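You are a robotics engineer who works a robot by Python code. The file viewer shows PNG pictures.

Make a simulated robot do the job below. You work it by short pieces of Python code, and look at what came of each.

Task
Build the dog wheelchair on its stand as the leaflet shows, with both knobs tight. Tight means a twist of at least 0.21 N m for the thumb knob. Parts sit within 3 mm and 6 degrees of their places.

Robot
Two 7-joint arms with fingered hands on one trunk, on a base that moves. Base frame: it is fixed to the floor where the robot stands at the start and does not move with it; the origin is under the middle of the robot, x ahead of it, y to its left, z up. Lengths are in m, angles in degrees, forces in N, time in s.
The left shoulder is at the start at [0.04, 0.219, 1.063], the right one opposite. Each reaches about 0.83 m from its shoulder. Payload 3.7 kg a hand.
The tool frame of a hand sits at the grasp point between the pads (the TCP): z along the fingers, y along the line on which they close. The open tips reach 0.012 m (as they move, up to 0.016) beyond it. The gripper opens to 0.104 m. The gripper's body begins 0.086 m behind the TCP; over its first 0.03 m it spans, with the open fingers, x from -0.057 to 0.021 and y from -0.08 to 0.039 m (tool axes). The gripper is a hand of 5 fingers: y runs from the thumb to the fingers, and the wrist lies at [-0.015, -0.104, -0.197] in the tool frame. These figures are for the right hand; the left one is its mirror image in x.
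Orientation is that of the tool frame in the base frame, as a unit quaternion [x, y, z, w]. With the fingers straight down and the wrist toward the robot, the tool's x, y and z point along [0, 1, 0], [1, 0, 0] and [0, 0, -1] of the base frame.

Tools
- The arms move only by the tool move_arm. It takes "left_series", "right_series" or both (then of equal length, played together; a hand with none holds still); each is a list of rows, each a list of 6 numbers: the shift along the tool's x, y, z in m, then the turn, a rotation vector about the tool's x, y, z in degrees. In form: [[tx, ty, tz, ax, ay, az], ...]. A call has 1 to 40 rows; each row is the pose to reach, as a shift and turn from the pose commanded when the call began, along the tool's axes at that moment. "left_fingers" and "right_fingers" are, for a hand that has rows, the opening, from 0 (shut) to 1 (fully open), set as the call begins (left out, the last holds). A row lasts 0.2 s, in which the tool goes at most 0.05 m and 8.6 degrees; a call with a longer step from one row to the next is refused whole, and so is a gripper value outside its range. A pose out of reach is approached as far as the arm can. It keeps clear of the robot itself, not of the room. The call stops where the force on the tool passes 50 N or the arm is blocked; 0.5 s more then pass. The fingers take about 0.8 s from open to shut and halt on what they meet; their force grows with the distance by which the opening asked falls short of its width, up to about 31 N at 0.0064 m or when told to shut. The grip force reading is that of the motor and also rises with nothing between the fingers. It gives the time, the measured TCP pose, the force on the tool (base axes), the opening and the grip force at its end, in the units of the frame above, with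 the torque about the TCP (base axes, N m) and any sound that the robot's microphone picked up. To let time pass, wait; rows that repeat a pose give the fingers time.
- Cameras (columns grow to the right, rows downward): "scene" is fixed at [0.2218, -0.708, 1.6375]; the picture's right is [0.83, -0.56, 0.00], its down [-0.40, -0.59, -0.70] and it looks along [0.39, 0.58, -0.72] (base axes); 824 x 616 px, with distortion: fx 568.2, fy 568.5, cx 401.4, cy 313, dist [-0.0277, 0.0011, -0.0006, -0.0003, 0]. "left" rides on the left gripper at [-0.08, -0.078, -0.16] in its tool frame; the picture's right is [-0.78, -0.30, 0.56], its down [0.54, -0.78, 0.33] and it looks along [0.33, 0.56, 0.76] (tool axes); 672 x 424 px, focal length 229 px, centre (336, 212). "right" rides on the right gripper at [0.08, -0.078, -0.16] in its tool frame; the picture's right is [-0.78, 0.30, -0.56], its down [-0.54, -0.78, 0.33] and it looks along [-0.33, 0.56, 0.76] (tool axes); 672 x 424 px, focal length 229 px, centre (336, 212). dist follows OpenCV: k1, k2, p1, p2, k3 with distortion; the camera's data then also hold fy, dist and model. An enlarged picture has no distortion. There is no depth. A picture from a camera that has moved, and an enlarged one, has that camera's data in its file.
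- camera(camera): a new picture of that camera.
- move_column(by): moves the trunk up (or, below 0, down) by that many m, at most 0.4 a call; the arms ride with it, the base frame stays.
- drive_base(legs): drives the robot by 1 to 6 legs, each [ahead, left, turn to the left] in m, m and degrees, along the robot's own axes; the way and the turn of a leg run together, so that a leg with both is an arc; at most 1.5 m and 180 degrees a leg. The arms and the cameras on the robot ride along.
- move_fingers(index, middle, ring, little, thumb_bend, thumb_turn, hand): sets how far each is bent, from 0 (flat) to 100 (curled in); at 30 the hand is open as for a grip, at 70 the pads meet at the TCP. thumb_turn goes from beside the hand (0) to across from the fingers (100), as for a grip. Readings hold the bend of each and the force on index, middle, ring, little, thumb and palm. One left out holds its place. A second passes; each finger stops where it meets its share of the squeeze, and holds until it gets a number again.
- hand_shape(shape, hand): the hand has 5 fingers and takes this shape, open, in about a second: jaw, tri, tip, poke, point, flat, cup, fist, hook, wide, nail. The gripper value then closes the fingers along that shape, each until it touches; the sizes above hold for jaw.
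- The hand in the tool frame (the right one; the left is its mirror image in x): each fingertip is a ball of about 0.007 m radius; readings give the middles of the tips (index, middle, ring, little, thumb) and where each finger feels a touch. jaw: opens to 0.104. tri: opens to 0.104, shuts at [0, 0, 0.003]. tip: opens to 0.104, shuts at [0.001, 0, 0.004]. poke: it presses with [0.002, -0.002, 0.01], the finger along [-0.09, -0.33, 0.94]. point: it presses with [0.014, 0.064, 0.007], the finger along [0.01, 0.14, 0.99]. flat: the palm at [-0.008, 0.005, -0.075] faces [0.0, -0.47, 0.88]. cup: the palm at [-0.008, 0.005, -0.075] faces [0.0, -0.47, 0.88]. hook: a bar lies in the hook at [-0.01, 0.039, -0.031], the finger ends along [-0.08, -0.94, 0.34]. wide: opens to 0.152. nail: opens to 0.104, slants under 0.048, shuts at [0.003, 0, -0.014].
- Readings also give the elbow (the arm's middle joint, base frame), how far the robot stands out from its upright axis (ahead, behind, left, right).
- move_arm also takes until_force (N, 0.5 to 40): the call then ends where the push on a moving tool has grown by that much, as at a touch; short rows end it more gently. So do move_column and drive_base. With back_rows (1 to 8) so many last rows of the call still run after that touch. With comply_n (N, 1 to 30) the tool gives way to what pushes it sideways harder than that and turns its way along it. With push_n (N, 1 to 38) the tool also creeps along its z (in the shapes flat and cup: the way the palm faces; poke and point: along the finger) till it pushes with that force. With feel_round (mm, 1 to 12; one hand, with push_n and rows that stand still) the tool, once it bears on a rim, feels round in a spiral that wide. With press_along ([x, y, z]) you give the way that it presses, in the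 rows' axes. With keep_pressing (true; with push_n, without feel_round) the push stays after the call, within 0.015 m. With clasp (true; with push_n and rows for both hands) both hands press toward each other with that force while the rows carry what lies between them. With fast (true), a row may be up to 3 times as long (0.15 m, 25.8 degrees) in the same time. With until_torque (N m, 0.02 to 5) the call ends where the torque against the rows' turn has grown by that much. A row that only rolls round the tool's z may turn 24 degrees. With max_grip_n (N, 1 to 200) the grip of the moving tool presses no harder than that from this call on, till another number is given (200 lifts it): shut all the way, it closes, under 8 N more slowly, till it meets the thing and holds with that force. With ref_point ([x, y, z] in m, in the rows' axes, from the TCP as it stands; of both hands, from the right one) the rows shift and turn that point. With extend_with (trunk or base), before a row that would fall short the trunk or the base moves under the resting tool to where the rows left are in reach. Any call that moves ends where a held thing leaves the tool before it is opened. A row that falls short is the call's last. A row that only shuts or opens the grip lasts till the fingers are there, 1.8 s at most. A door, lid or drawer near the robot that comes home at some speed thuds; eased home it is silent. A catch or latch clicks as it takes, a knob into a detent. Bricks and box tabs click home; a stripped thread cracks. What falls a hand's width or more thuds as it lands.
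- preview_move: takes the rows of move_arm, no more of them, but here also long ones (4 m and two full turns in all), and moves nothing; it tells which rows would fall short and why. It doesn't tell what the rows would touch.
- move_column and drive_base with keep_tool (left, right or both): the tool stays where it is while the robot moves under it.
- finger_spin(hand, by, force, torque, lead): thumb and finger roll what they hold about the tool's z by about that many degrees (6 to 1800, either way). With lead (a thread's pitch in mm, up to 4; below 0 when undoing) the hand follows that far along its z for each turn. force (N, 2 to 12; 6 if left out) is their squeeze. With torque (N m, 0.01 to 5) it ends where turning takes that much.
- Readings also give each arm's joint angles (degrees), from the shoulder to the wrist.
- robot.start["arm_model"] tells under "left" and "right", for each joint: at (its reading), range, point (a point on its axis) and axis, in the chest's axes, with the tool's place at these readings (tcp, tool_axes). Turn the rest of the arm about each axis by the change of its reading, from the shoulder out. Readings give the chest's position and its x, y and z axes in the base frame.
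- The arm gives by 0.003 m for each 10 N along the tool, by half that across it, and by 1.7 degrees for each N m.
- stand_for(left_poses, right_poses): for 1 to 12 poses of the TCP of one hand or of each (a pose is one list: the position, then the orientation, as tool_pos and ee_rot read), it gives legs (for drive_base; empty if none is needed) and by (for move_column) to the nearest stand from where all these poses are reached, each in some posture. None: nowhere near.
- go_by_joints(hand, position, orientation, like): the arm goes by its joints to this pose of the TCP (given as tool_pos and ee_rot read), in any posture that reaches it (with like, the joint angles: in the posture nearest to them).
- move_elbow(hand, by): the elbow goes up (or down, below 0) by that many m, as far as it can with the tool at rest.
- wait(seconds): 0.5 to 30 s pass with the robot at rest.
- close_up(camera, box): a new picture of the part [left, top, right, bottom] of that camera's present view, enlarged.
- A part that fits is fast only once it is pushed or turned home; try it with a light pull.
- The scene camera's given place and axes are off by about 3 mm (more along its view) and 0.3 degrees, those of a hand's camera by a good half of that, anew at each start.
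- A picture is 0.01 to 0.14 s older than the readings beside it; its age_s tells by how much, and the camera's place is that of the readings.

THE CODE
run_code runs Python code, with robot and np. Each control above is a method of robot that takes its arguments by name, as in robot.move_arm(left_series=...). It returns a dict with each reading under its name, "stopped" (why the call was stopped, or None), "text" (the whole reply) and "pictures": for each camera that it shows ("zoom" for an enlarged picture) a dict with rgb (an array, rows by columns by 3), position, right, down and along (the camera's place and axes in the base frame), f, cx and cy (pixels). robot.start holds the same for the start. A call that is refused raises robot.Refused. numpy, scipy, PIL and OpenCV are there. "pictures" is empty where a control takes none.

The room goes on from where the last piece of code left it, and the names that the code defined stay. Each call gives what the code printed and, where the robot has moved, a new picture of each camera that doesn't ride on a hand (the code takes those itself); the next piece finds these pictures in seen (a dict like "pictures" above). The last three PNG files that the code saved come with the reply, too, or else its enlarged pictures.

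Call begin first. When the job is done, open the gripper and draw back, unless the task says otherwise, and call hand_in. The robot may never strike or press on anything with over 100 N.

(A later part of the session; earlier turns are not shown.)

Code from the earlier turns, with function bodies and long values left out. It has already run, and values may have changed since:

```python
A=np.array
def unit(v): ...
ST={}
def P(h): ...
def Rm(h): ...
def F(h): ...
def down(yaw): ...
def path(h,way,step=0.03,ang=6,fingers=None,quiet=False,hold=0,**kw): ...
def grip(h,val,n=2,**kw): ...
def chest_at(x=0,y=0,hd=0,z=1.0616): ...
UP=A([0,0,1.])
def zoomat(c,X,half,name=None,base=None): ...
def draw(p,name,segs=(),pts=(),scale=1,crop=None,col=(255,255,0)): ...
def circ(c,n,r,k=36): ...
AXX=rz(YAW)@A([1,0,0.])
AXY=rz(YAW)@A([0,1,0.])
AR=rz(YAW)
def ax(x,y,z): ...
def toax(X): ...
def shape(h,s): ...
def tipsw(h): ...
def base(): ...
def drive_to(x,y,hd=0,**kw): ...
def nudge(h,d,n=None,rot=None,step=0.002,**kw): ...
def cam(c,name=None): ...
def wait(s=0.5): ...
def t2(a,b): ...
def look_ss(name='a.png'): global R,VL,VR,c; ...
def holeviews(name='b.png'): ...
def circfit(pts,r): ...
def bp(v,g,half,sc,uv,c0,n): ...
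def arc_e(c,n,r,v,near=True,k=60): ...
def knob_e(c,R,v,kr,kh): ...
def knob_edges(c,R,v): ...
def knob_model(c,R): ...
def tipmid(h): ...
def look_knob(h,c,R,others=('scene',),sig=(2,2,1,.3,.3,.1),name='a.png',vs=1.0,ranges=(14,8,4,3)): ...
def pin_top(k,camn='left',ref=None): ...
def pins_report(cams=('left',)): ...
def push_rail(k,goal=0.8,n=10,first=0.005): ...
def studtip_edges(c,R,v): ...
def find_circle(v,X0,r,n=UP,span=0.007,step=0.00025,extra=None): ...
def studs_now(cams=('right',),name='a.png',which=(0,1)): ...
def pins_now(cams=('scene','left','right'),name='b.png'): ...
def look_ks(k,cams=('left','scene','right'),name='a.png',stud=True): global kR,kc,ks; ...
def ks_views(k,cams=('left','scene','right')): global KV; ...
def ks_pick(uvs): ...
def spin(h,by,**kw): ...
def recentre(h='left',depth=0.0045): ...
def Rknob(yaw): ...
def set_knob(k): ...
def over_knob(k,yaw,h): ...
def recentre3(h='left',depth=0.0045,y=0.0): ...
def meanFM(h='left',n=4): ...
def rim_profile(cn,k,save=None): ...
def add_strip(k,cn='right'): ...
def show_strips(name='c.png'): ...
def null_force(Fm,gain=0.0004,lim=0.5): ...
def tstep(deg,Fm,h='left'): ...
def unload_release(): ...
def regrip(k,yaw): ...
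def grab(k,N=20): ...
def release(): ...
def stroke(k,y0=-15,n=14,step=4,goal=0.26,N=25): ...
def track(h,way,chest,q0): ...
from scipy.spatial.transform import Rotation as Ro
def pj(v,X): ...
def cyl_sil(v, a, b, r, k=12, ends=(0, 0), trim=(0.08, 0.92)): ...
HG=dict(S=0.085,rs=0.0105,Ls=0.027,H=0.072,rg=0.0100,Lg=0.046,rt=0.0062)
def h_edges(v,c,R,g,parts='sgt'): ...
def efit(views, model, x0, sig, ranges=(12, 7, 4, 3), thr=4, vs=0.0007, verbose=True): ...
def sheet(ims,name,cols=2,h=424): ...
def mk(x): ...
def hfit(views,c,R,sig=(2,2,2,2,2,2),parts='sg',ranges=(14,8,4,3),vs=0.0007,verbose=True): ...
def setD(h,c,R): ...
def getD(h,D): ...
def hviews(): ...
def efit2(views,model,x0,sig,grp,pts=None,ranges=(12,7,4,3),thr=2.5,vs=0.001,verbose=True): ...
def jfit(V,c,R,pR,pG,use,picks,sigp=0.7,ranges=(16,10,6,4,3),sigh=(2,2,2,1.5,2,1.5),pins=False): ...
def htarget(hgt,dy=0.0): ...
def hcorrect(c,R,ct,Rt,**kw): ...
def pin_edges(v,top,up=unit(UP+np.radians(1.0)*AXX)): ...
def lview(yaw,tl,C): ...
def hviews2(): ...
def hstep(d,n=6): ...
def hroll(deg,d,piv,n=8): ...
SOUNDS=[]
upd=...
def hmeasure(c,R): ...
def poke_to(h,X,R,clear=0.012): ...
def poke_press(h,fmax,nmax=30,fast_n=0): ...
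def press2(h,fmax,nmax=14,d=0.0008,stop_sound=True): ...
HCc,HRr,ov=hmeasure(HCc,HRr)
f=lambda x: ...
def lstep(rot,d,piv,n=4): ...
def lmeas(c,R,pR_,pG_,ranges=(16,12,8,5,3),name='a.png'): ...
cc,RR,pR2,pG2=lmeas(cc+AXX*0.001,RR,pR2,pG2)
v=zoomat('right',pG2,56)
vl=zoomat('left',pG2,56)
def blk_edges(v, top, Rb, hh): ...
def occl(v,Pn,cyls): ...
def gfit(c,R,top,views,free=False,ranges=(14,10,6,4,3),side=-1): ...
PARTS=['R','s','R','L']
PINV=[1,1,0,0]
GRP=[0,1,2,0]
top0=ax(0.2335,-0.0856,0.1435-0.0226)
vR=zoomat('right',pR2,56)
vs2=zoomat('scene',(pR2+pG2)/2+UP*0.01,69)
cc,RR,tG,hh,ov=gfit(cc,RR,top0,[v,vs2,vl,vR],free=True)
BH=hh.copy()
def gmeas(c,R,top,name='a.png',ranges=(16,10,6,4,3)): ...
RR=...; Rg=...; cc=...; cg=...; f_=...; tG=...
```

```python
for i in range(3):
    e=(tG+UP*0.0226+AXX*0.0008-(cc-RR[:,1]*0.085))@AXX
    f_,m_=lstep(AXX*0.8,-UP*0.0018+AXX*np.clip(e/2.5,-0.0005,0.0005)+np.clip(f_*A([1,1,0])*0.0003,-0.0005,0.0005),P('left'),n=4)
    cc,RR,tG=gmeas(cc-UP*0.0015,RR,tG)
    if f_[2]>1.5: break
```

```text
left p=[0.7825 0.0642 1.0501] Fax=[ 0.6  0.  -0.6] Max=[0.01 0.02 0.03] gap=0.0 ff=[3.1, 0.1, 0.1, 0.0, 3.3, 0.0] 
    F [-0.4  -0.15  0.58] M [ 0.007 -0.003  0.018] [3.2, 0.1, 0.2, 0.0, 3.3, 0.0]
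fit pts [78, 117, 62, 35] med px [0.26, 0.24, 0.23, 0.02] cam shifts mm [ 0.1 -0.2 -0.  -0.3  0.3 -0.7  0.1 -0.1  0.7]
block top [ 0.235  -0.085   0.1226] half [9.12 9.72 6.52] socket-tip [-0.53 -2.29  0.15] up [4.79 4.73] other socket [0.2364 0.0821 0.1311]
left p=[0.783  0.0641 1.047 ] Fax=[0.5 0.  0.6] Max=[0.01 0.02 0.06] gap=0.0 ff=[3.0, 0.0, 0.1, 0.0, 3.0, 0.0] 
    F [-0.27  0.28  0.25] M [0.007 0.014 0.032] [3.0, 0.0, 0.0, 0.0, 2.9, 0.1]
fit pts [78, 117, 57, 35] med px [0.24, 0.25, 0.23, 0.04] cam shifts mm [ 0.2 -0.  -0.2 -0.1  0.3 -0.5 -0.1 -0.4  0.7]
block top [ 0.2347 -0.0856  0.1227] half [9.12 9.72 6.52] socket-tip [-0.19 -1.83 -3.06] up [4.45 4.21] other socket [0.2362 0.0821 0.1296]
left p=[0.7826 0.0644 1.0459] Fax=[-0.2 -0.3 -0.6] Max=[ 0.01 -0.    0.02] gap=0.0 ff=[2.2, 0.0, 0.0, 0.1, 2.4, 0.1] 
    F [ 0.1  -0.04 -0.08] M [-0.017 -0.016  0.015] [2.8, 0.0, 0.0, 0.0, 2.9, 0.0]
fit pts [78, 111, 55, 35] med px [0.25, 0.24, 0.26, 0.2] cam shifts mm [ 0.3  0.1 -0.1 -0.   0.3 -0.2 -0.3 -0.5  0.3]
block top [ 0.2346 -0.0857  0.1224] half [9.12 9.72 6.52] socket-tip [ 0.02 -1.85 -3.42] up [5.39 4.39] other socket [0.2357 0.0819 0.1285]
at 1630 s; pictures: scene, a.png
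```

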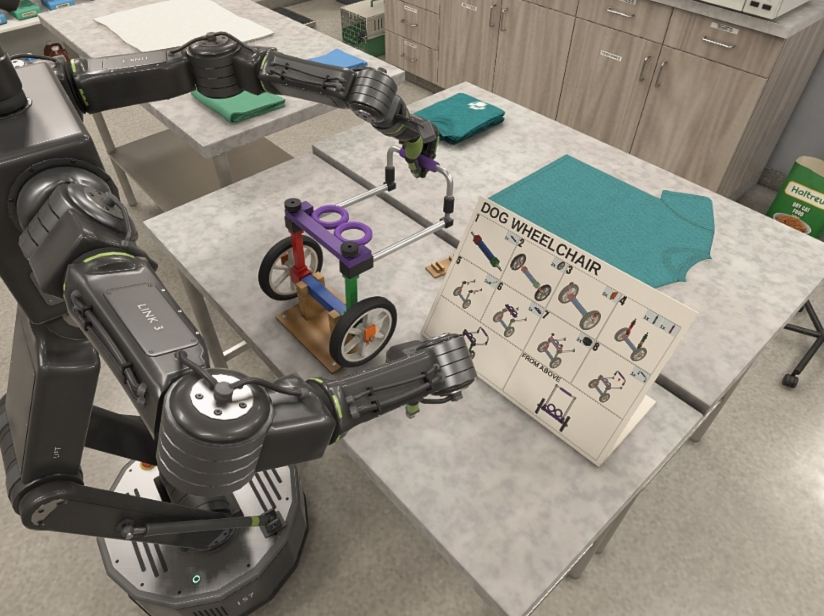

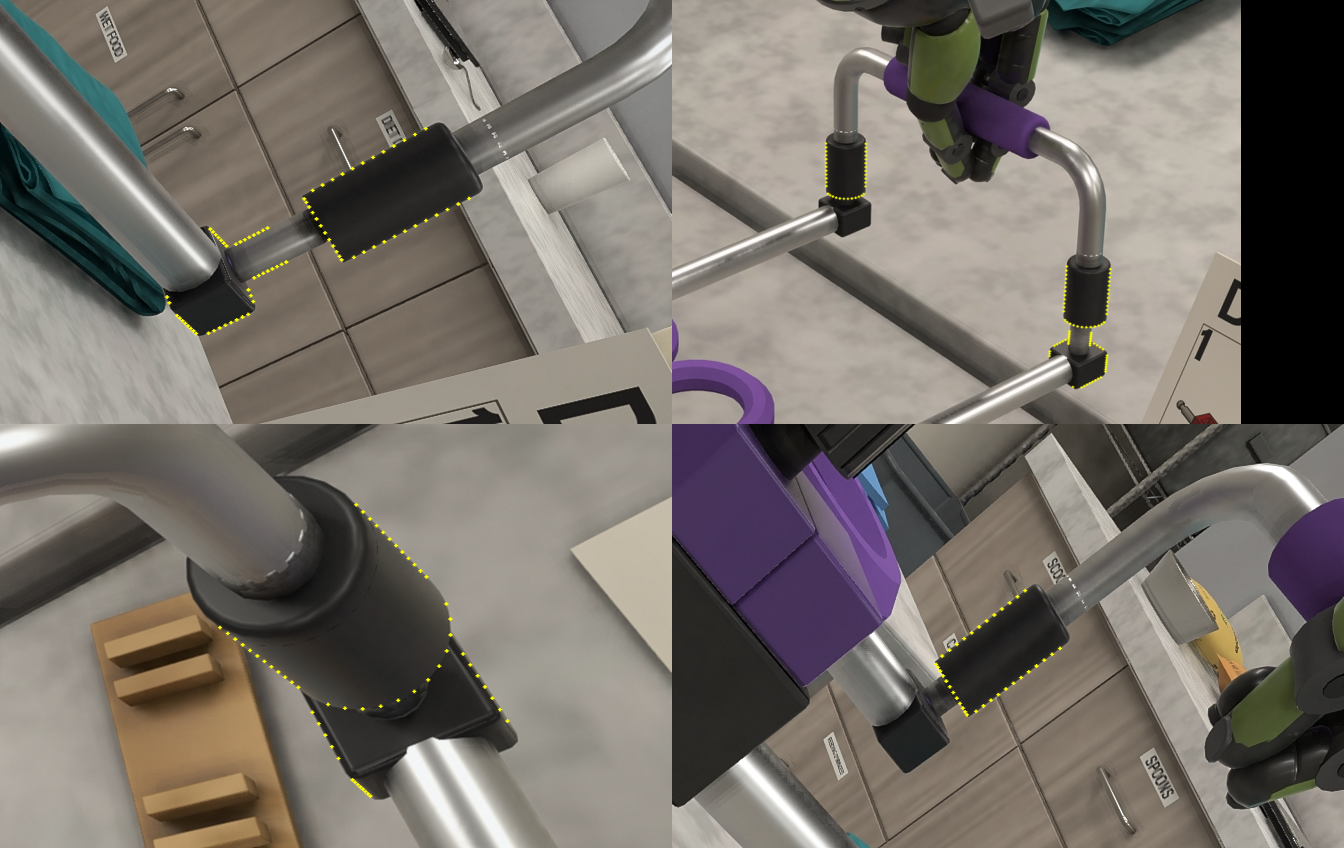

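```python
f_,m_=lstep(-AXY*1.5,-AXX*0.0025-UP*0.001,P('left'),n=3)
f_,m_=lstep(AXX*0.8,-UP*0.002-AXY*0.0006,P('left'),n=3)
cc,RR,tG=gmeas(cc-UP*0.002,Ro.from_rotvec(np.radians(-2)*AXY).as_matrix()@RR,tG)
for g_ in (0.06,0.12,0.2,0.3,0.42):
    upd(robot.move_arm(left_series=[[0]*6]*2,left_fingers=g_,max_grip_n=5))
print(ST['left_finger forces'],F('left'),ST['left_finger_gap'])
wait(0.5)
cc,RR,tG=gmeas(cc-UP*0.002,RR,tG,ranges=(24,16,10,6,4,3))
```

```text
left p=[0.7812 0.0661 1.0448] Fax=[ 0.4 -0.3 -0.6] Max=[-0.02 -0.02 -0.03] gap=0.0 ff=[2.2, 0.0, 0.0, 0.0, 2.2, 0.1] 
    F [-0.17  0.83 -0.03] M [ 0.017 -0.002 -0.007] [2.1, 0.0, 0.0, 0.0, 2.2, 0.1]
left p=[0.7818 0.0635 1.0436] Fax=[-0.5  2.2  0.8] Max=[0.03 0.01 0.01] gap=0.0 ff=[1.4, 0.0, 2.7, 0.1, 2.0, 0.0] 
    F [-0.12  1.73  0.93] M [-0.005 -0.01  -0.003] [1.4, 0.0, 2.8, 0.0, 2.0, 0.0]
fit pts [79, 115, 55, 34] med px [0.25, 0.24, 0.34, 0.02] cam shifts mm [ 0.2 -0.  -0.  -0.1  0.4 -0.2  0.3 -0.4 -0. ]
block top [ 0.2355 -0.0859  0.1213] half [9.12 9.72 6.52] socket-tip [-0.26 -1.73 -3.94] up [2.85 5.03] other socket [0.2363 0.0817 0.125 ]
[0.0, 0.0, 0.0, 0.0, 0.1, 0.0] [-0.6  0.6  0.3] 0.0438
fit pts [40, 81, 40, 36] med px [0.28, 0.2, 0.67, 0.09] cam shifts mm [-0.1  0.2  0.2 -0.3  0.5 -0.1  0.1 -0.5 -0.7]
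block top [ 0.2355 -0.0859  0.1213] half [9.12 9.72 6.52] socket-tip [ -1.43  -1.36 -13.41] up [6.21 3.19] other socket [0.2351 0.0825 0.121 ]
at 1639 s; pictures: scene, a.png
```

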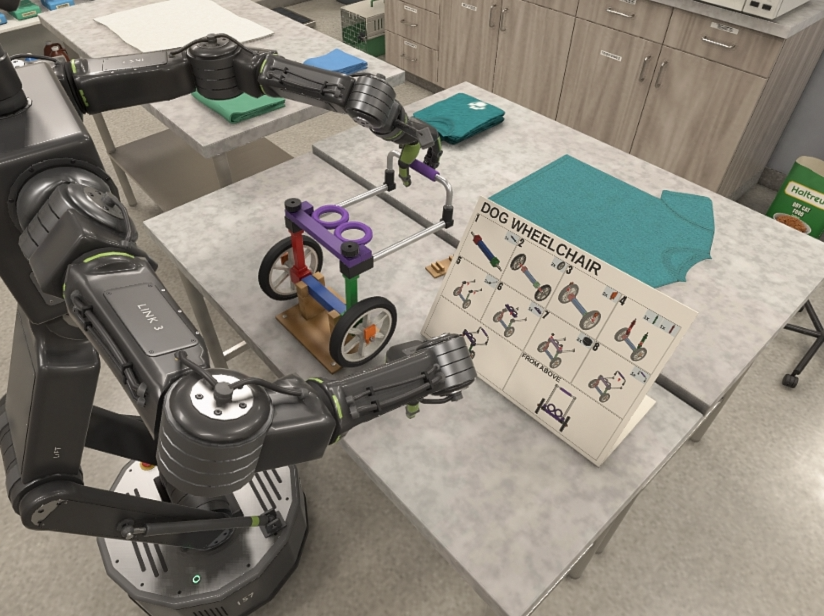

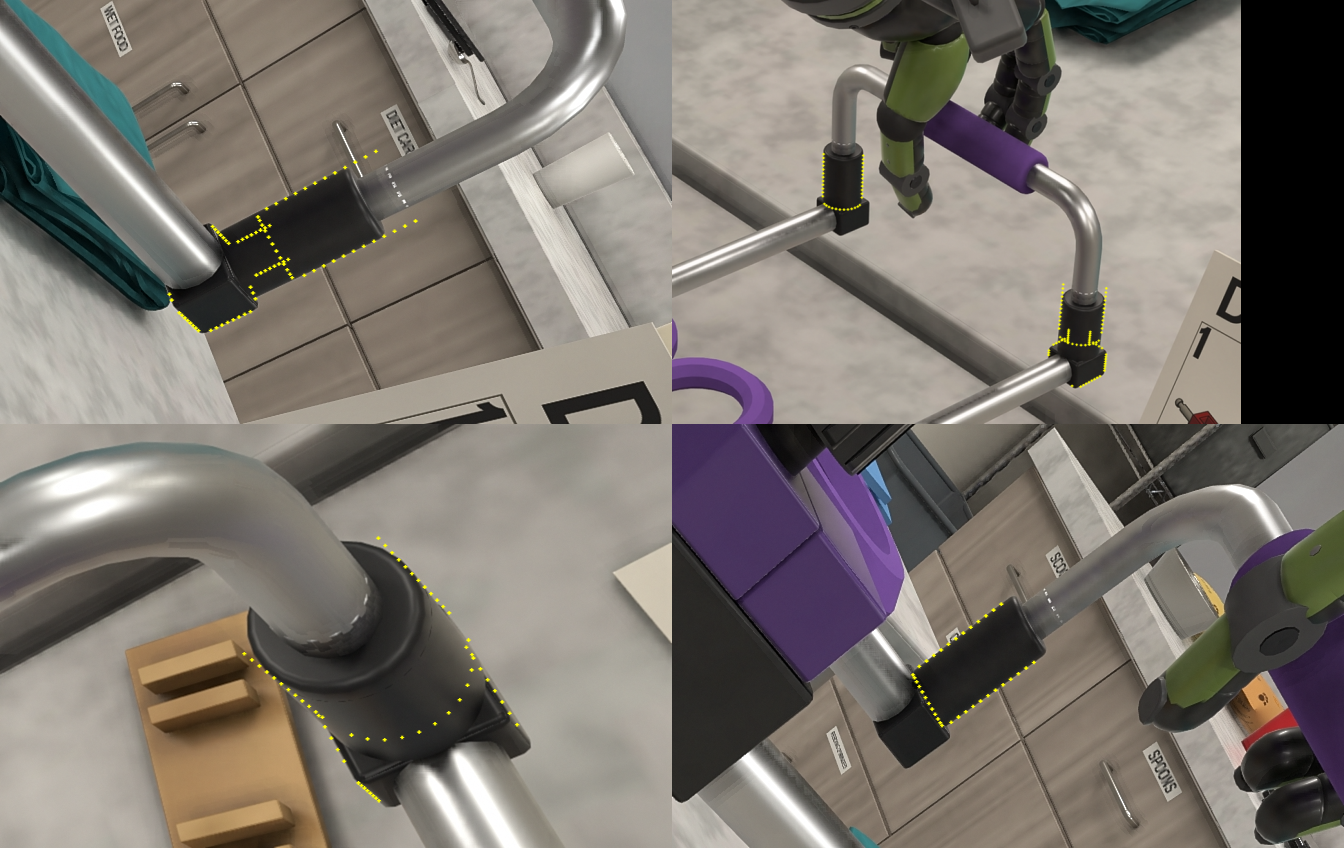

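```python
nudge('left',UP*0.06,step=0.006)
path('left',[(A([0.72,0.13,1.14]),down(-10)),(A([0.62,0.15,1.14]),down(-20))],step=0.02,ang=4)
shape('left','poke')
wait(0.5)
kR=ax(0.006,0.0855,0.177); kG=ax(0.006,-0.0845,0.177)
vv=[zoomat('scene',(kR+kG)/2,69),zoomat('right',(kR+kG)/2,100),zoomat('left',kR,56)]
sheet([np.array(draw(v_,None,segs=[circ(kR,0.0145) if False else [kR,kR+UP*0.001]],pts=[kR,kG])) if False else v_['rgb'] for v_ in vv],'a.png')
for v_ in vv: print(np.round(pj(v_,np.array([kR,kG]))*424/v_['rgb'].shape[0]))
print(SOUNDS)
```

```text
left p=[0.7812 0.0643 1.1042] Fax=[-0.7 -0.7  0.5] Max=[ 0.03 -0.01  0.02] gap=0.0442 ff=[0.0, 0.1, 0.0, 0.0, 0.0, 0.1] 
left t=1644.4 p=[0.6207 0.1512 1.139 ] F=[-0.4 -0.5  0.8] M=[-0.01 -0.02 -0.01] gap=0.0442 grip=0.1 j=[ 97.  26. -79. 112.  68. -86.  66.]
   >> left joints allow a turn about the tool's z of: [190.0, -150.0]
poke 0.0003 [[-0.0019, 0.0018, 0.0029], [0.0087, -0.0028, -0.0452], [0.0258, -0.0065, -0.0496], [0.0389, -0.0081, -0.0548], [-0.0109, 0.0014, -0.0393]]
[[173. 126.]
 [409. 308.]]
[[ 281. -281.]
 [ 408.  -10.]]
[[ 336.  212.]
 [1013. -731.]]
[(1524.7, 'snap, snap'), (1600.6, 'pop, pop')]
at 1647 s; pictures: scene, a.png
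```

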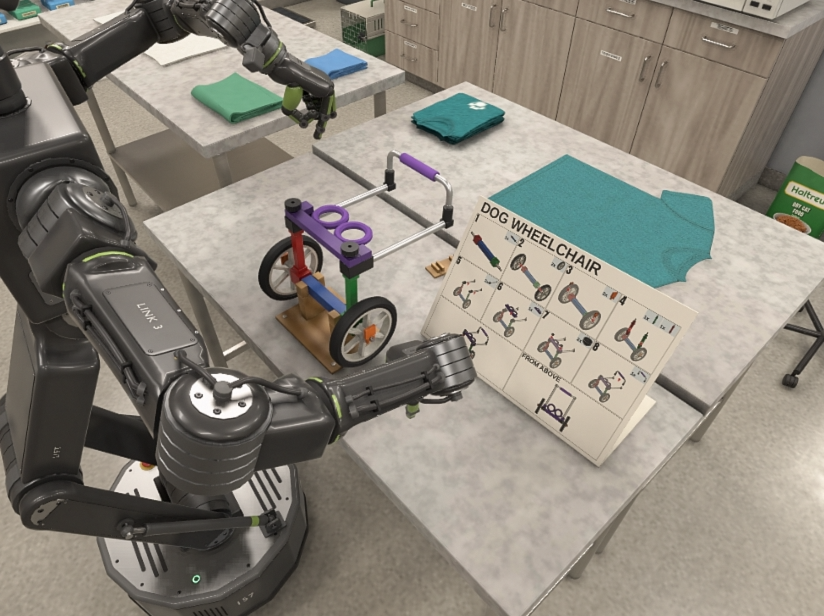

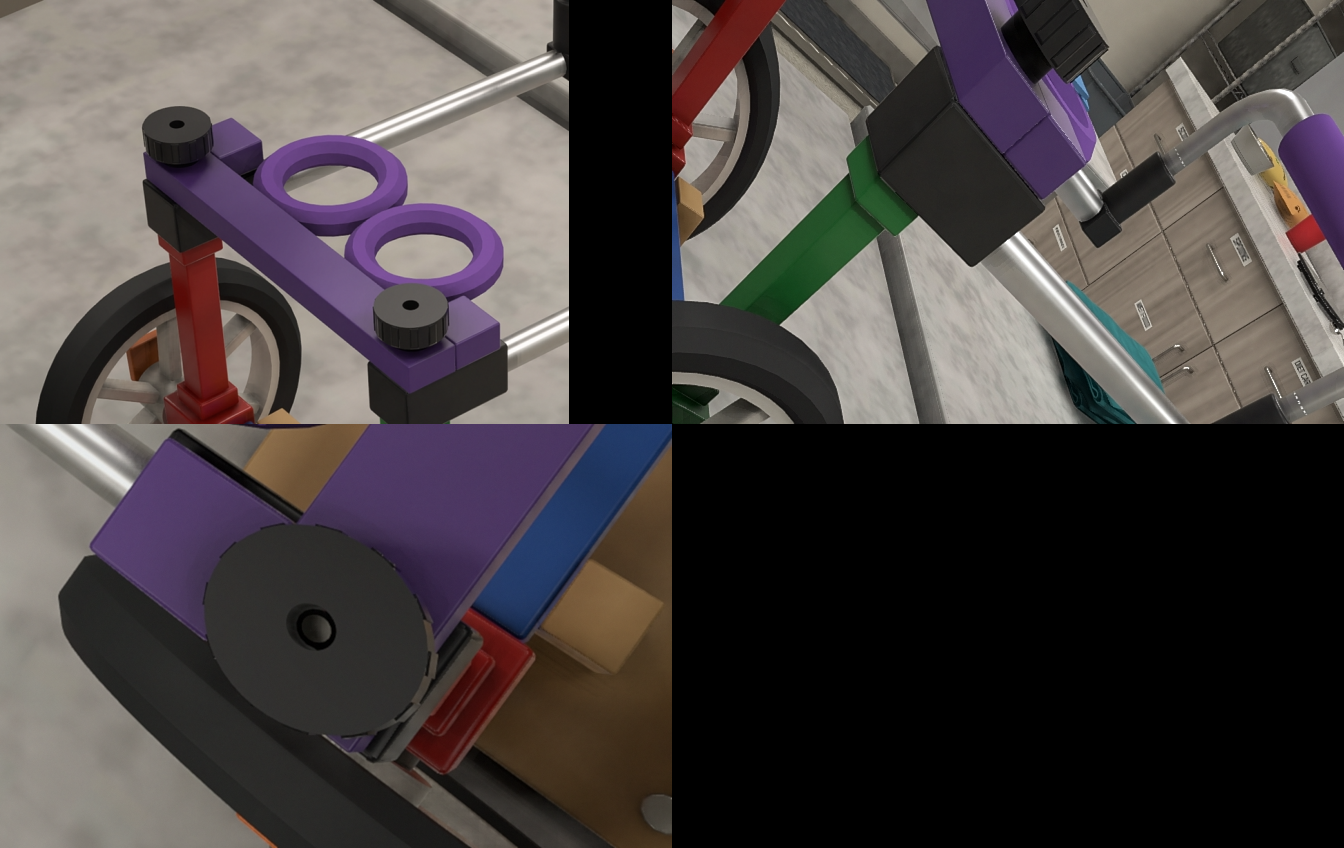

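```python
X=ax(0.003,0.0,0.160)
poke_to('left',X,down(-20),0.04); poke_to('left',X,down(-20),0.008); wait(0.5)
e=X-tipsw('left')[0]; nudge('left',e*A([1,1,0]),step=0.001)
n0=len(SOUNDS)
nudge('left',-UP*0.02,step=0.001,until_force=1.5)
for i in range(6):
    f=F('left'); print(i,np.round(AR.T@f,1),ST['left_finger forces'],np.round(toax(tipsw('left')[0]),4))
    if f[2]>5 or abs(f[0])>3 or sum(s[1].count('snap') for s in SOUNDS[n0:])>=2: break
    upd(robot.move_arm(left_series=[list(Rm('left').T@(-UP*0.0007))+[0,0,0]]*3))
wait(0.5)
print(SOUNDS[n0:],F('left'))
zoomat('scene',X,69,'a.png');
```

```text
left t=1649.6 p=[0.547  0.0325 1.0735] F=[ 0.5  0.  -0.2] M=[-0.04  0.01  0.01] gap=0.0003 grip=0.0 j=[ 94.   4. -86. 112.  58. -90.  87.]
   >> left joints allow a turn about the tool's z of: [190.0, -100.0]
   err mm [ 0.9 -1.2 -0.9] deg 0.37
left t=1650.6 p=[0.5431 0.0345 1.042 ] F=[ 0.1 -0.5  0. ] M=[ 0.    0.   -0.03] gap=0.0003 grip=0.1 j=[ 91.   4. -90. 112.  54. -89.  89.]
   >> left joints allow a turn about the tool's z of: [190.0, -100.0]
   err mm [-3.   0.8 -0.4] deg 0.33
left p=[0.5477 0.0337 1.0424] Fax=[-0.  -0.2  1.5] Max=[ 0.04  0.01 -0.02] gap=0.0003 ff=[0.1, 0.0, 0.0, 0.1, 0.0, 0.1] 
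   ** HEARD 1654.5 snap, snap
left p=[0.547  0.034  1.0365] Fax=[-0.5 -0.3 -0.3] Max=[-0.03 -0.02 -0.01] gap=0.0003 ff=[0.1, 0.0, 0.0, 0.0, 0.0, 0.0] STOP stopped in row 9 (left hand): the force on the tool changed by as much as was asked; the c
   >> heard: snap, snap
0 [-0.5 -0.3 -0.3] [0.1, 0.0, 0.0, 0.0, 0.0, 0.0] [0.0039 0.0002 0.1691]
[(1654.5, 'snap, snap')] [0.7 0.3 0.6]
at 1655 s; pictures: scene, a.png
```

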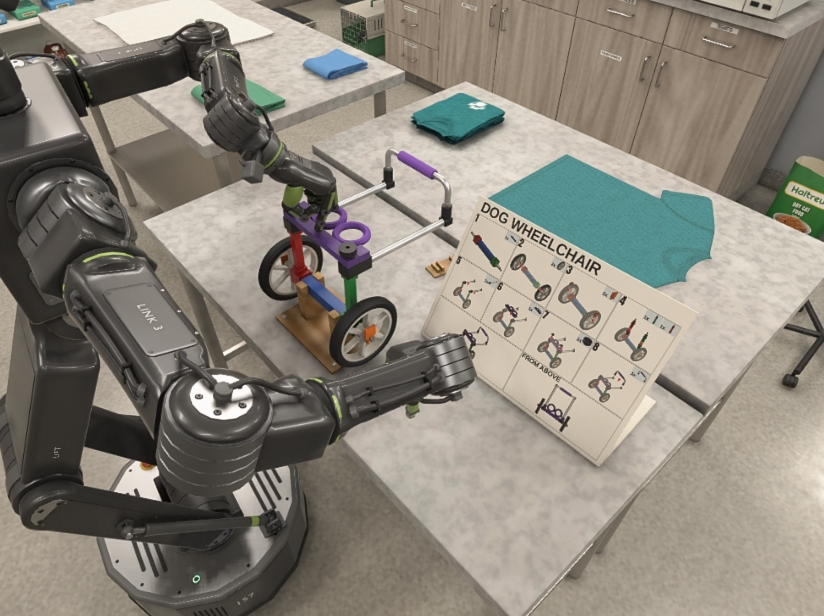

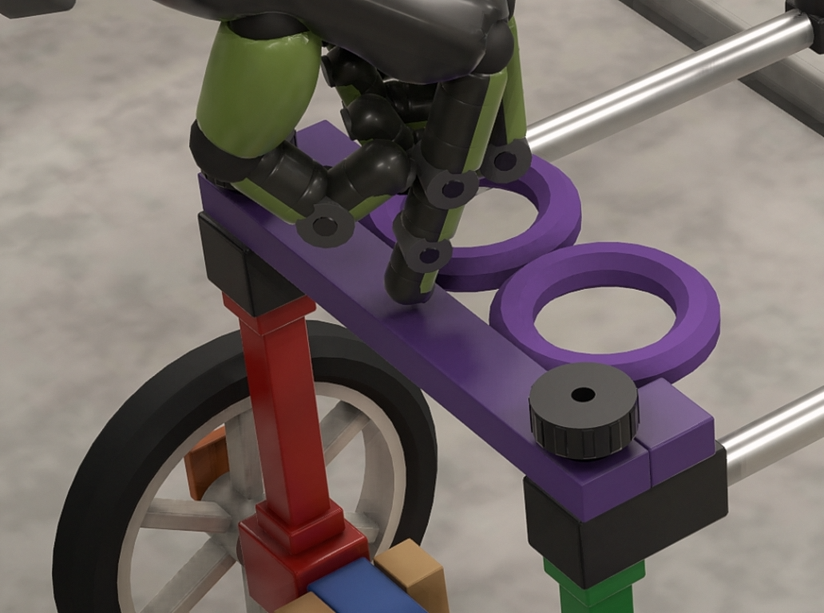

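```python
nudge('left',UP*0.02,step=0.005); nudge('left',UP*0.07,step=0.02)
path('left',[(A([0.60,0.22,1.14]),down(-30))],step=0.02,ang=4)
shape('left','jaw'); grip('left',0.5)
p,R=lview(-50,25,ax(-0.03,0.32,0.17)); print(toax(p))
track('left',[(A([0.62,0.30,1.08]),down(-40)),(p,R)],chest_at(*base()[:2],0,ST['chest position'][2]),ST['left_joint angles'])
path('left',[(A([0.62,0.32,1.08]),down(-40)),(p,R)],step=0.02,ang=4)
wait(0.5)
cam('left','a.png')
ims=[zoomat('left',ax(0,0.125,0.005),56)['rgb'],zoomat('left',ax(0.01,0.085,0.14),56)['rgb'],zoomat('left',ax(0.233,0.085,0.135),56)['rgb'],zoomat('right',ax(0,-0.125,0.005),56)['rgb']]
sheet(ims,'b.png')
zoomat('scene',ax(0.09,0,0.08),130,'c.png');
```

```text
left p=[0.5474 0.033  1.0588] Fax=[ 1.  -1.4 -0.1] Max=[-0.03  0.02 -0.03] gap=0.0003 ff=[0.0, 0.0, 0.1, 0.1, 0.0, 0.0] 
left p=[0.5459 0.0339 1.1269] Fax=[ 0.5 -0.2  0.2] Max=[0.   0.   0.03] gap=0.0003 ff=[0.0, 0.0, 0.0, 0.1, 0.1, 0.1] 
left t=1660.0 p=[0.6002 0.2163 1.142 ] F=[-0.5  0.1  0.3] M=[ 0.01 -0.02  0.02] gap=0.0003 grip=0.1 j=[ 93.  40. -72. 120.  74. -82.  50.]
   >> left joints allow a turn about the tool's z of: [200.0, -160.0]
jaw 0.0942 [[-0.0054, 0.0574, 0.0032], [0.0117, 0.0549, 0.0036], [0.0276, 0.0513, 0.0017], [0.0428, 0.0491, -0.0146], [0.0007, -0.0562, 0.0023]]
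left t=1662.5 p=[0.6003 0.2183 1.1425] F=[-0.8 -0.8  0.4] M=[ 0.   -0.04 -0.01] gap=0.0521 grip=0.1 j=[ 93.  40. -72. 120.  74. -82.  50.]
   >> left joints allow a turn about the tool's z of: [200.0, -160.0]
[0.1123 0.2474 0.058 ]
[0.62 0.3  1.08] [ 84.  55. -75. 117.  78. -66.  23.] margin 27
[0.624 0.291 0.922] [ 44.  61. -69. 112.  65. -17.  -2.] margin 32
left t=1666.4 p=[0.6277 0.2934 0.9206] F=[0.2 0.3 0.5] M=[0.   0.02 0.01] gap=0.0521 grip=0.0 j=[ 54.  64. -82. 112.  60. -12.   6.]
   >> left joints allow a turn about the tool's z of: [0.0, -120.0]
at 1667 s; pictures: scene, a.png, b.png, c.png
```

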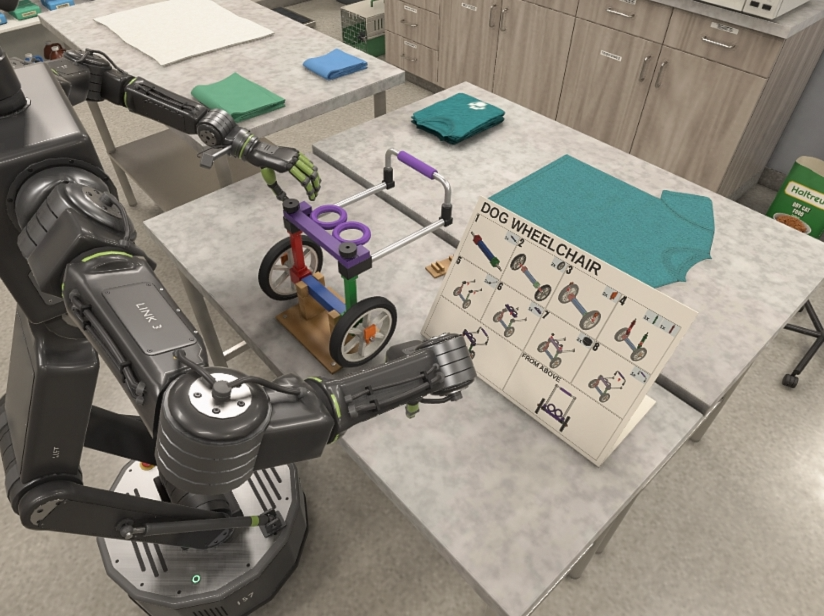

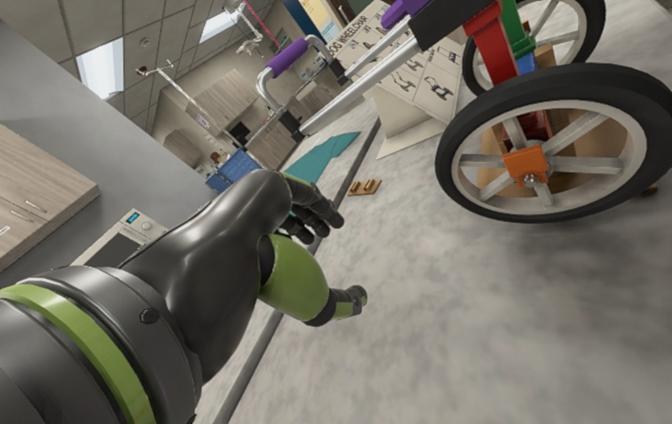

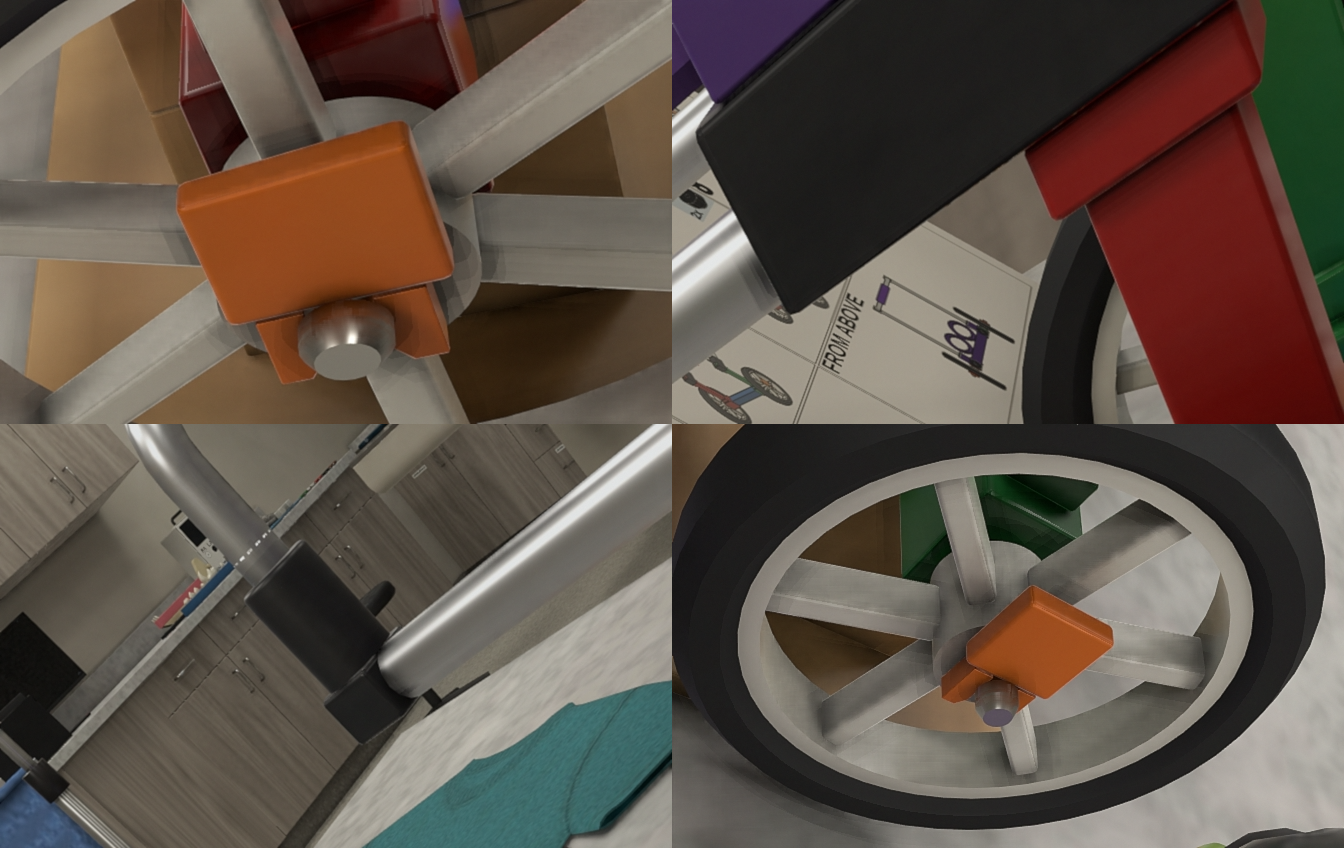

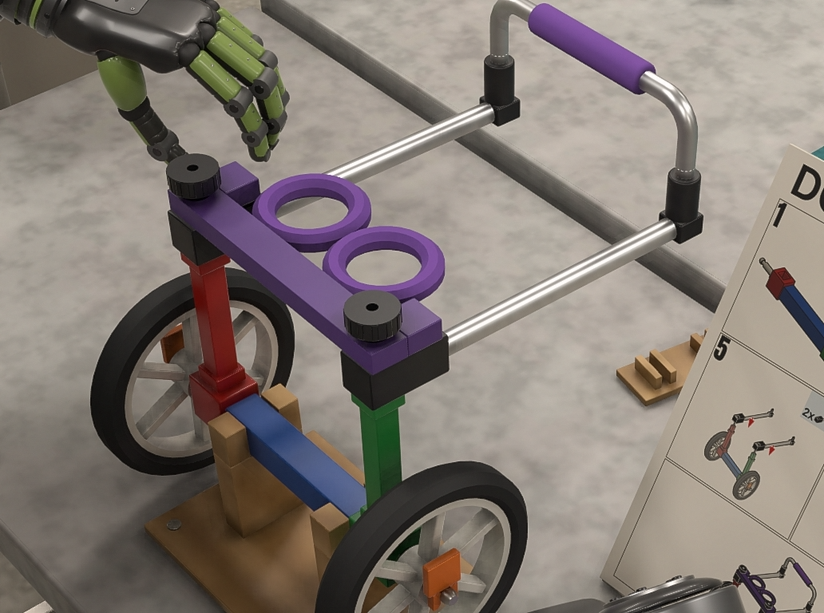

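```python
path('left',[(A([0.63,0.33,1.05]),down(-40)),(A([0.72,0.26,1.13]),down(-15))],step=0.02,ang=4)
wait(0.5)
HCc,HRr,ov=hmeasure(HCc,HRr)
vk=[zoomat('scene',ax(0.004,0,0.177),69),zoomat('left',ax(0.004,0.085,0.177),56),zoomat('left',ax(0.004,-0.085,0.177),56)]
sheet(ov+[v_['rgb'] for v_ in vk[:2]],'a.png')
print(SOUNDS)
```

```text
left t=1670.1 p=[0.721  0.2583 1.1315] F=[0.8 1.6 0.9] M=[-0.02  0.02  0.01] gap=0.0521 grip=0.0 j=[ 92.  36. -75.  97.  68. -80.  45.]
   >> left joints allow a turn about the tool's z of: [110.0, -130.0]
fit pts [111, 103] med px [0.48, 0.46] cam shifts mm [-0.5  0.3 -0.4  0.6 -0.6  0.4]
handle [ 0.2335 -0.0002  0.1262] up [1.17 0.1 ] yaw -0.2
[(1524.7, 'snap, snap'), (1600.6, 'pop, pop'), (1654.5, 'snap, snap')]
at 1671 s; pictures: scene, a.png
```

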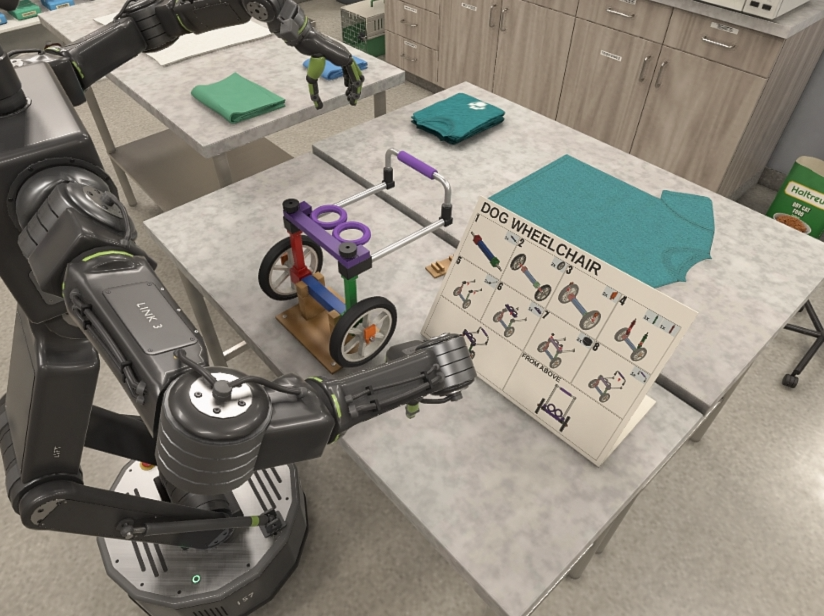

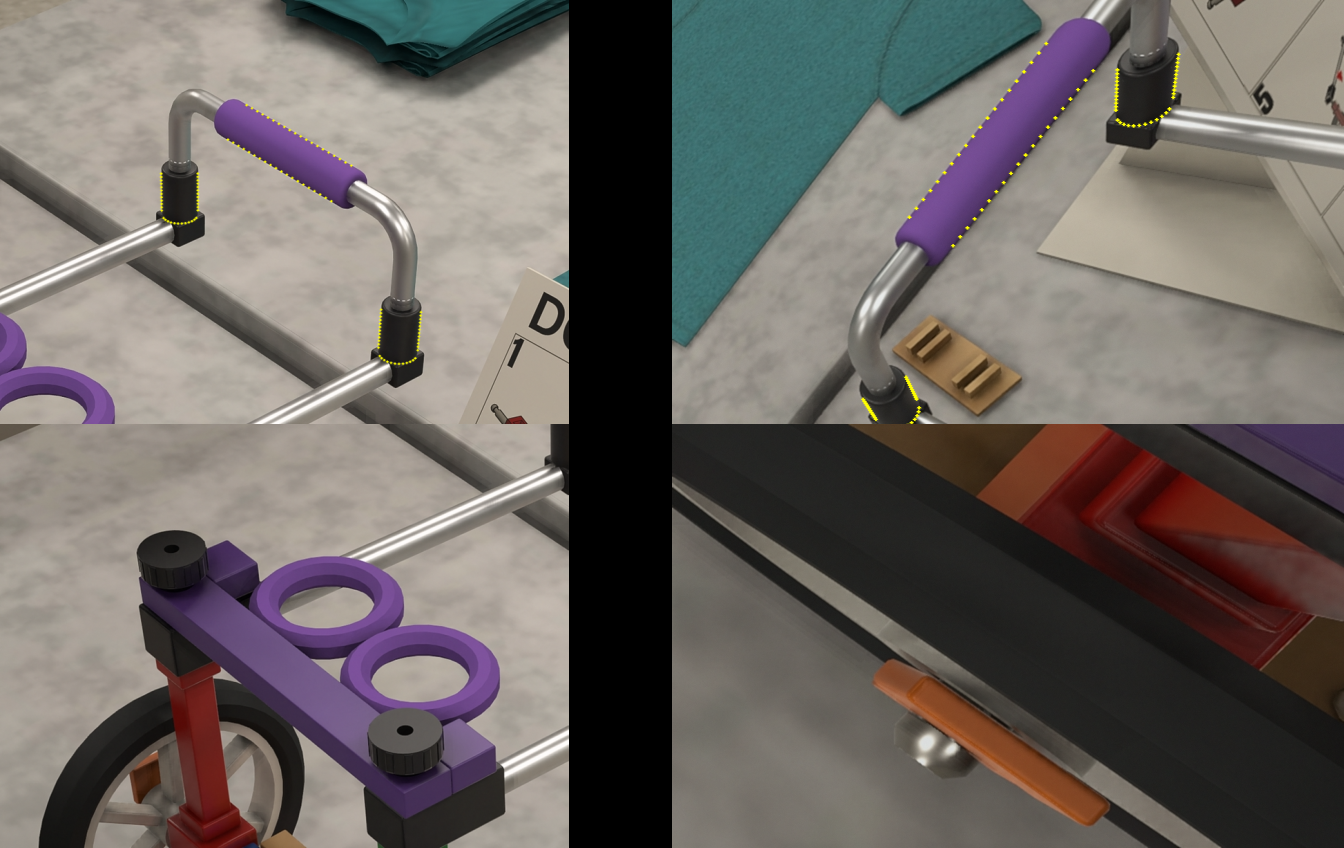

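```python
path('right',[(A([0.50,-0.29,1.00]),down(65)),(A([0.47,-0.30,1.06]),down(50))],step=0.02,ang=4)
path('left',[(A([0.62,0.38,1.15]),down(-25))],step=0.02,ang=4)
shape('right','jaw'); grip('right',1.0); grip('left',1.0)
drive_to(-0.02,0.12,0)
wait(5)
print(P('left'),P('right'),ST['left_finger_gap'],ST['right_finger_gap'],SOUNDS)
zoomat('scene',ax(0.09,0,0.07),135,'a.png');
```

```text
right t=1673.0 p=[ 0.4701 -0.3004  1.0632] F=[-0.5 -0.2 -0.1] M=[ 0.01  0.   -0.01] gap=0.0391 grip=0.1 j=[ 44. 114. -55. 110. 138. -56. -65.]
   >> right joints allow a turn about the tool's z of: [50.0, -70.0]
left t=1675.2 p=[0.6203 0.3797 1.1486] F=[-0.3  0.2  0.3] M=[0.01 0.   0.04] gap=0.0521 grip=0.1 j=[ 90.  65. -68. 117.  83. -77.  28.]
   >> left joints allow a turn about the tool's z of: [180.0, -160.0]
jaw 0.0949 [[0.006, 0.0581, 0.0033], [-0.0115, 0.0577, 0.0042], [-0.0283, 0.0525, 0.0021], [-0.0424, 0.0489, -0.0153], [0.0003, -0.0591, 0.0029]]
right t=1676.7 p=[ 0.4709 -0.2989  1.0627] F=[0.  0.3 0.4] M=[ 0.   -0.03  0.02] gap=0.0953 grip=0.0 j=[ 43. 114. -55. 110. 138. -56. -65.]
   >> right joints allow a turn about the tool's z of: [50.0, -70.0]
left t=1682.5 p=[0.6202 0.3797 1.1488] F=[ 0.1  0.3 -0.1] M=[ 0.01 -0.04  0.01] gap=0.0978 grip=0.0 j=[ 90.  65. -68. 117.  83. -77.  28.]
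   >> left joints allow a turn about the tool's z of: [180.0, -160.0]
base [-0.0165  0.1162 -0.    ] None
[0.4388 0.3471 1.1492] [ 0.2895 -0.3335  1.0646] 0.0978 0.0952 [(1524.7, 'snap, snap'), (1600.6, 'pop, pop'), (1654.5, 'snap, snap')]
at 1690 s; pictures: scene, a.png
```

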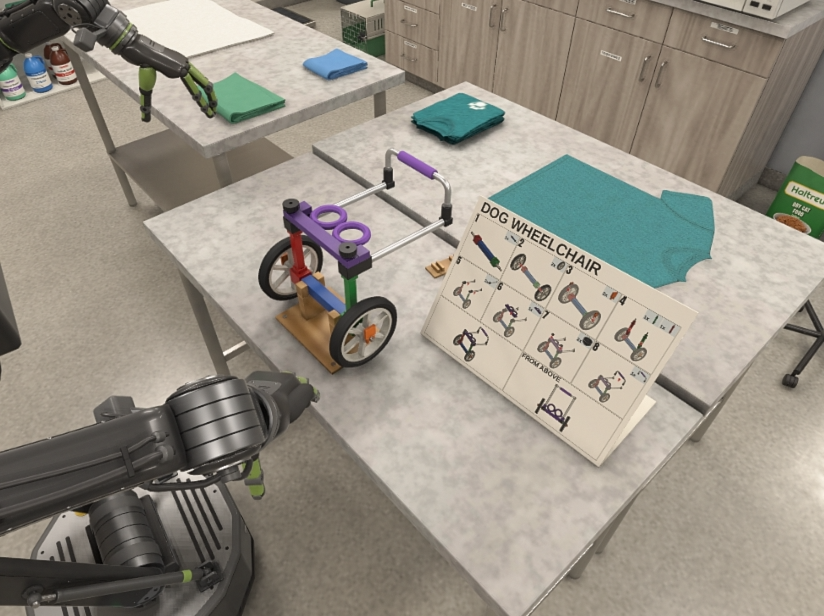

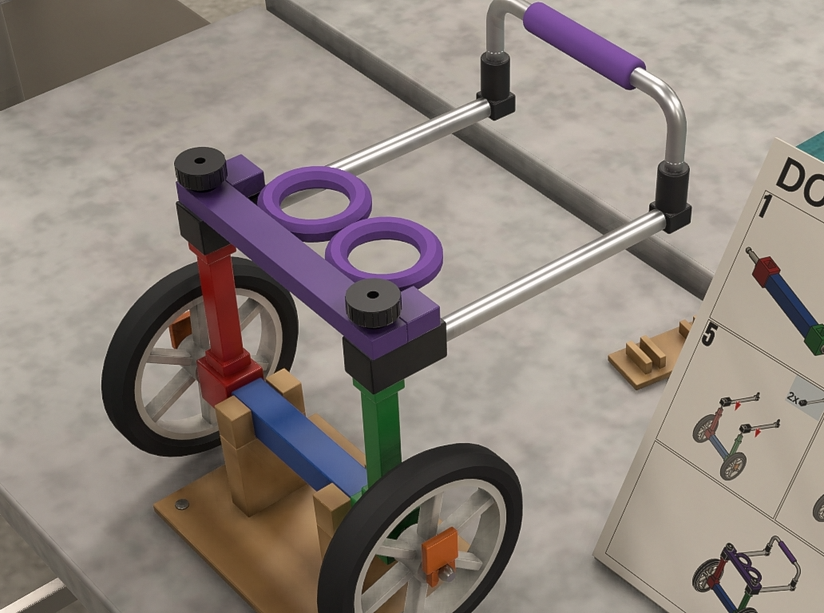

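Request:
hand_in()

```text
Handed in.
```

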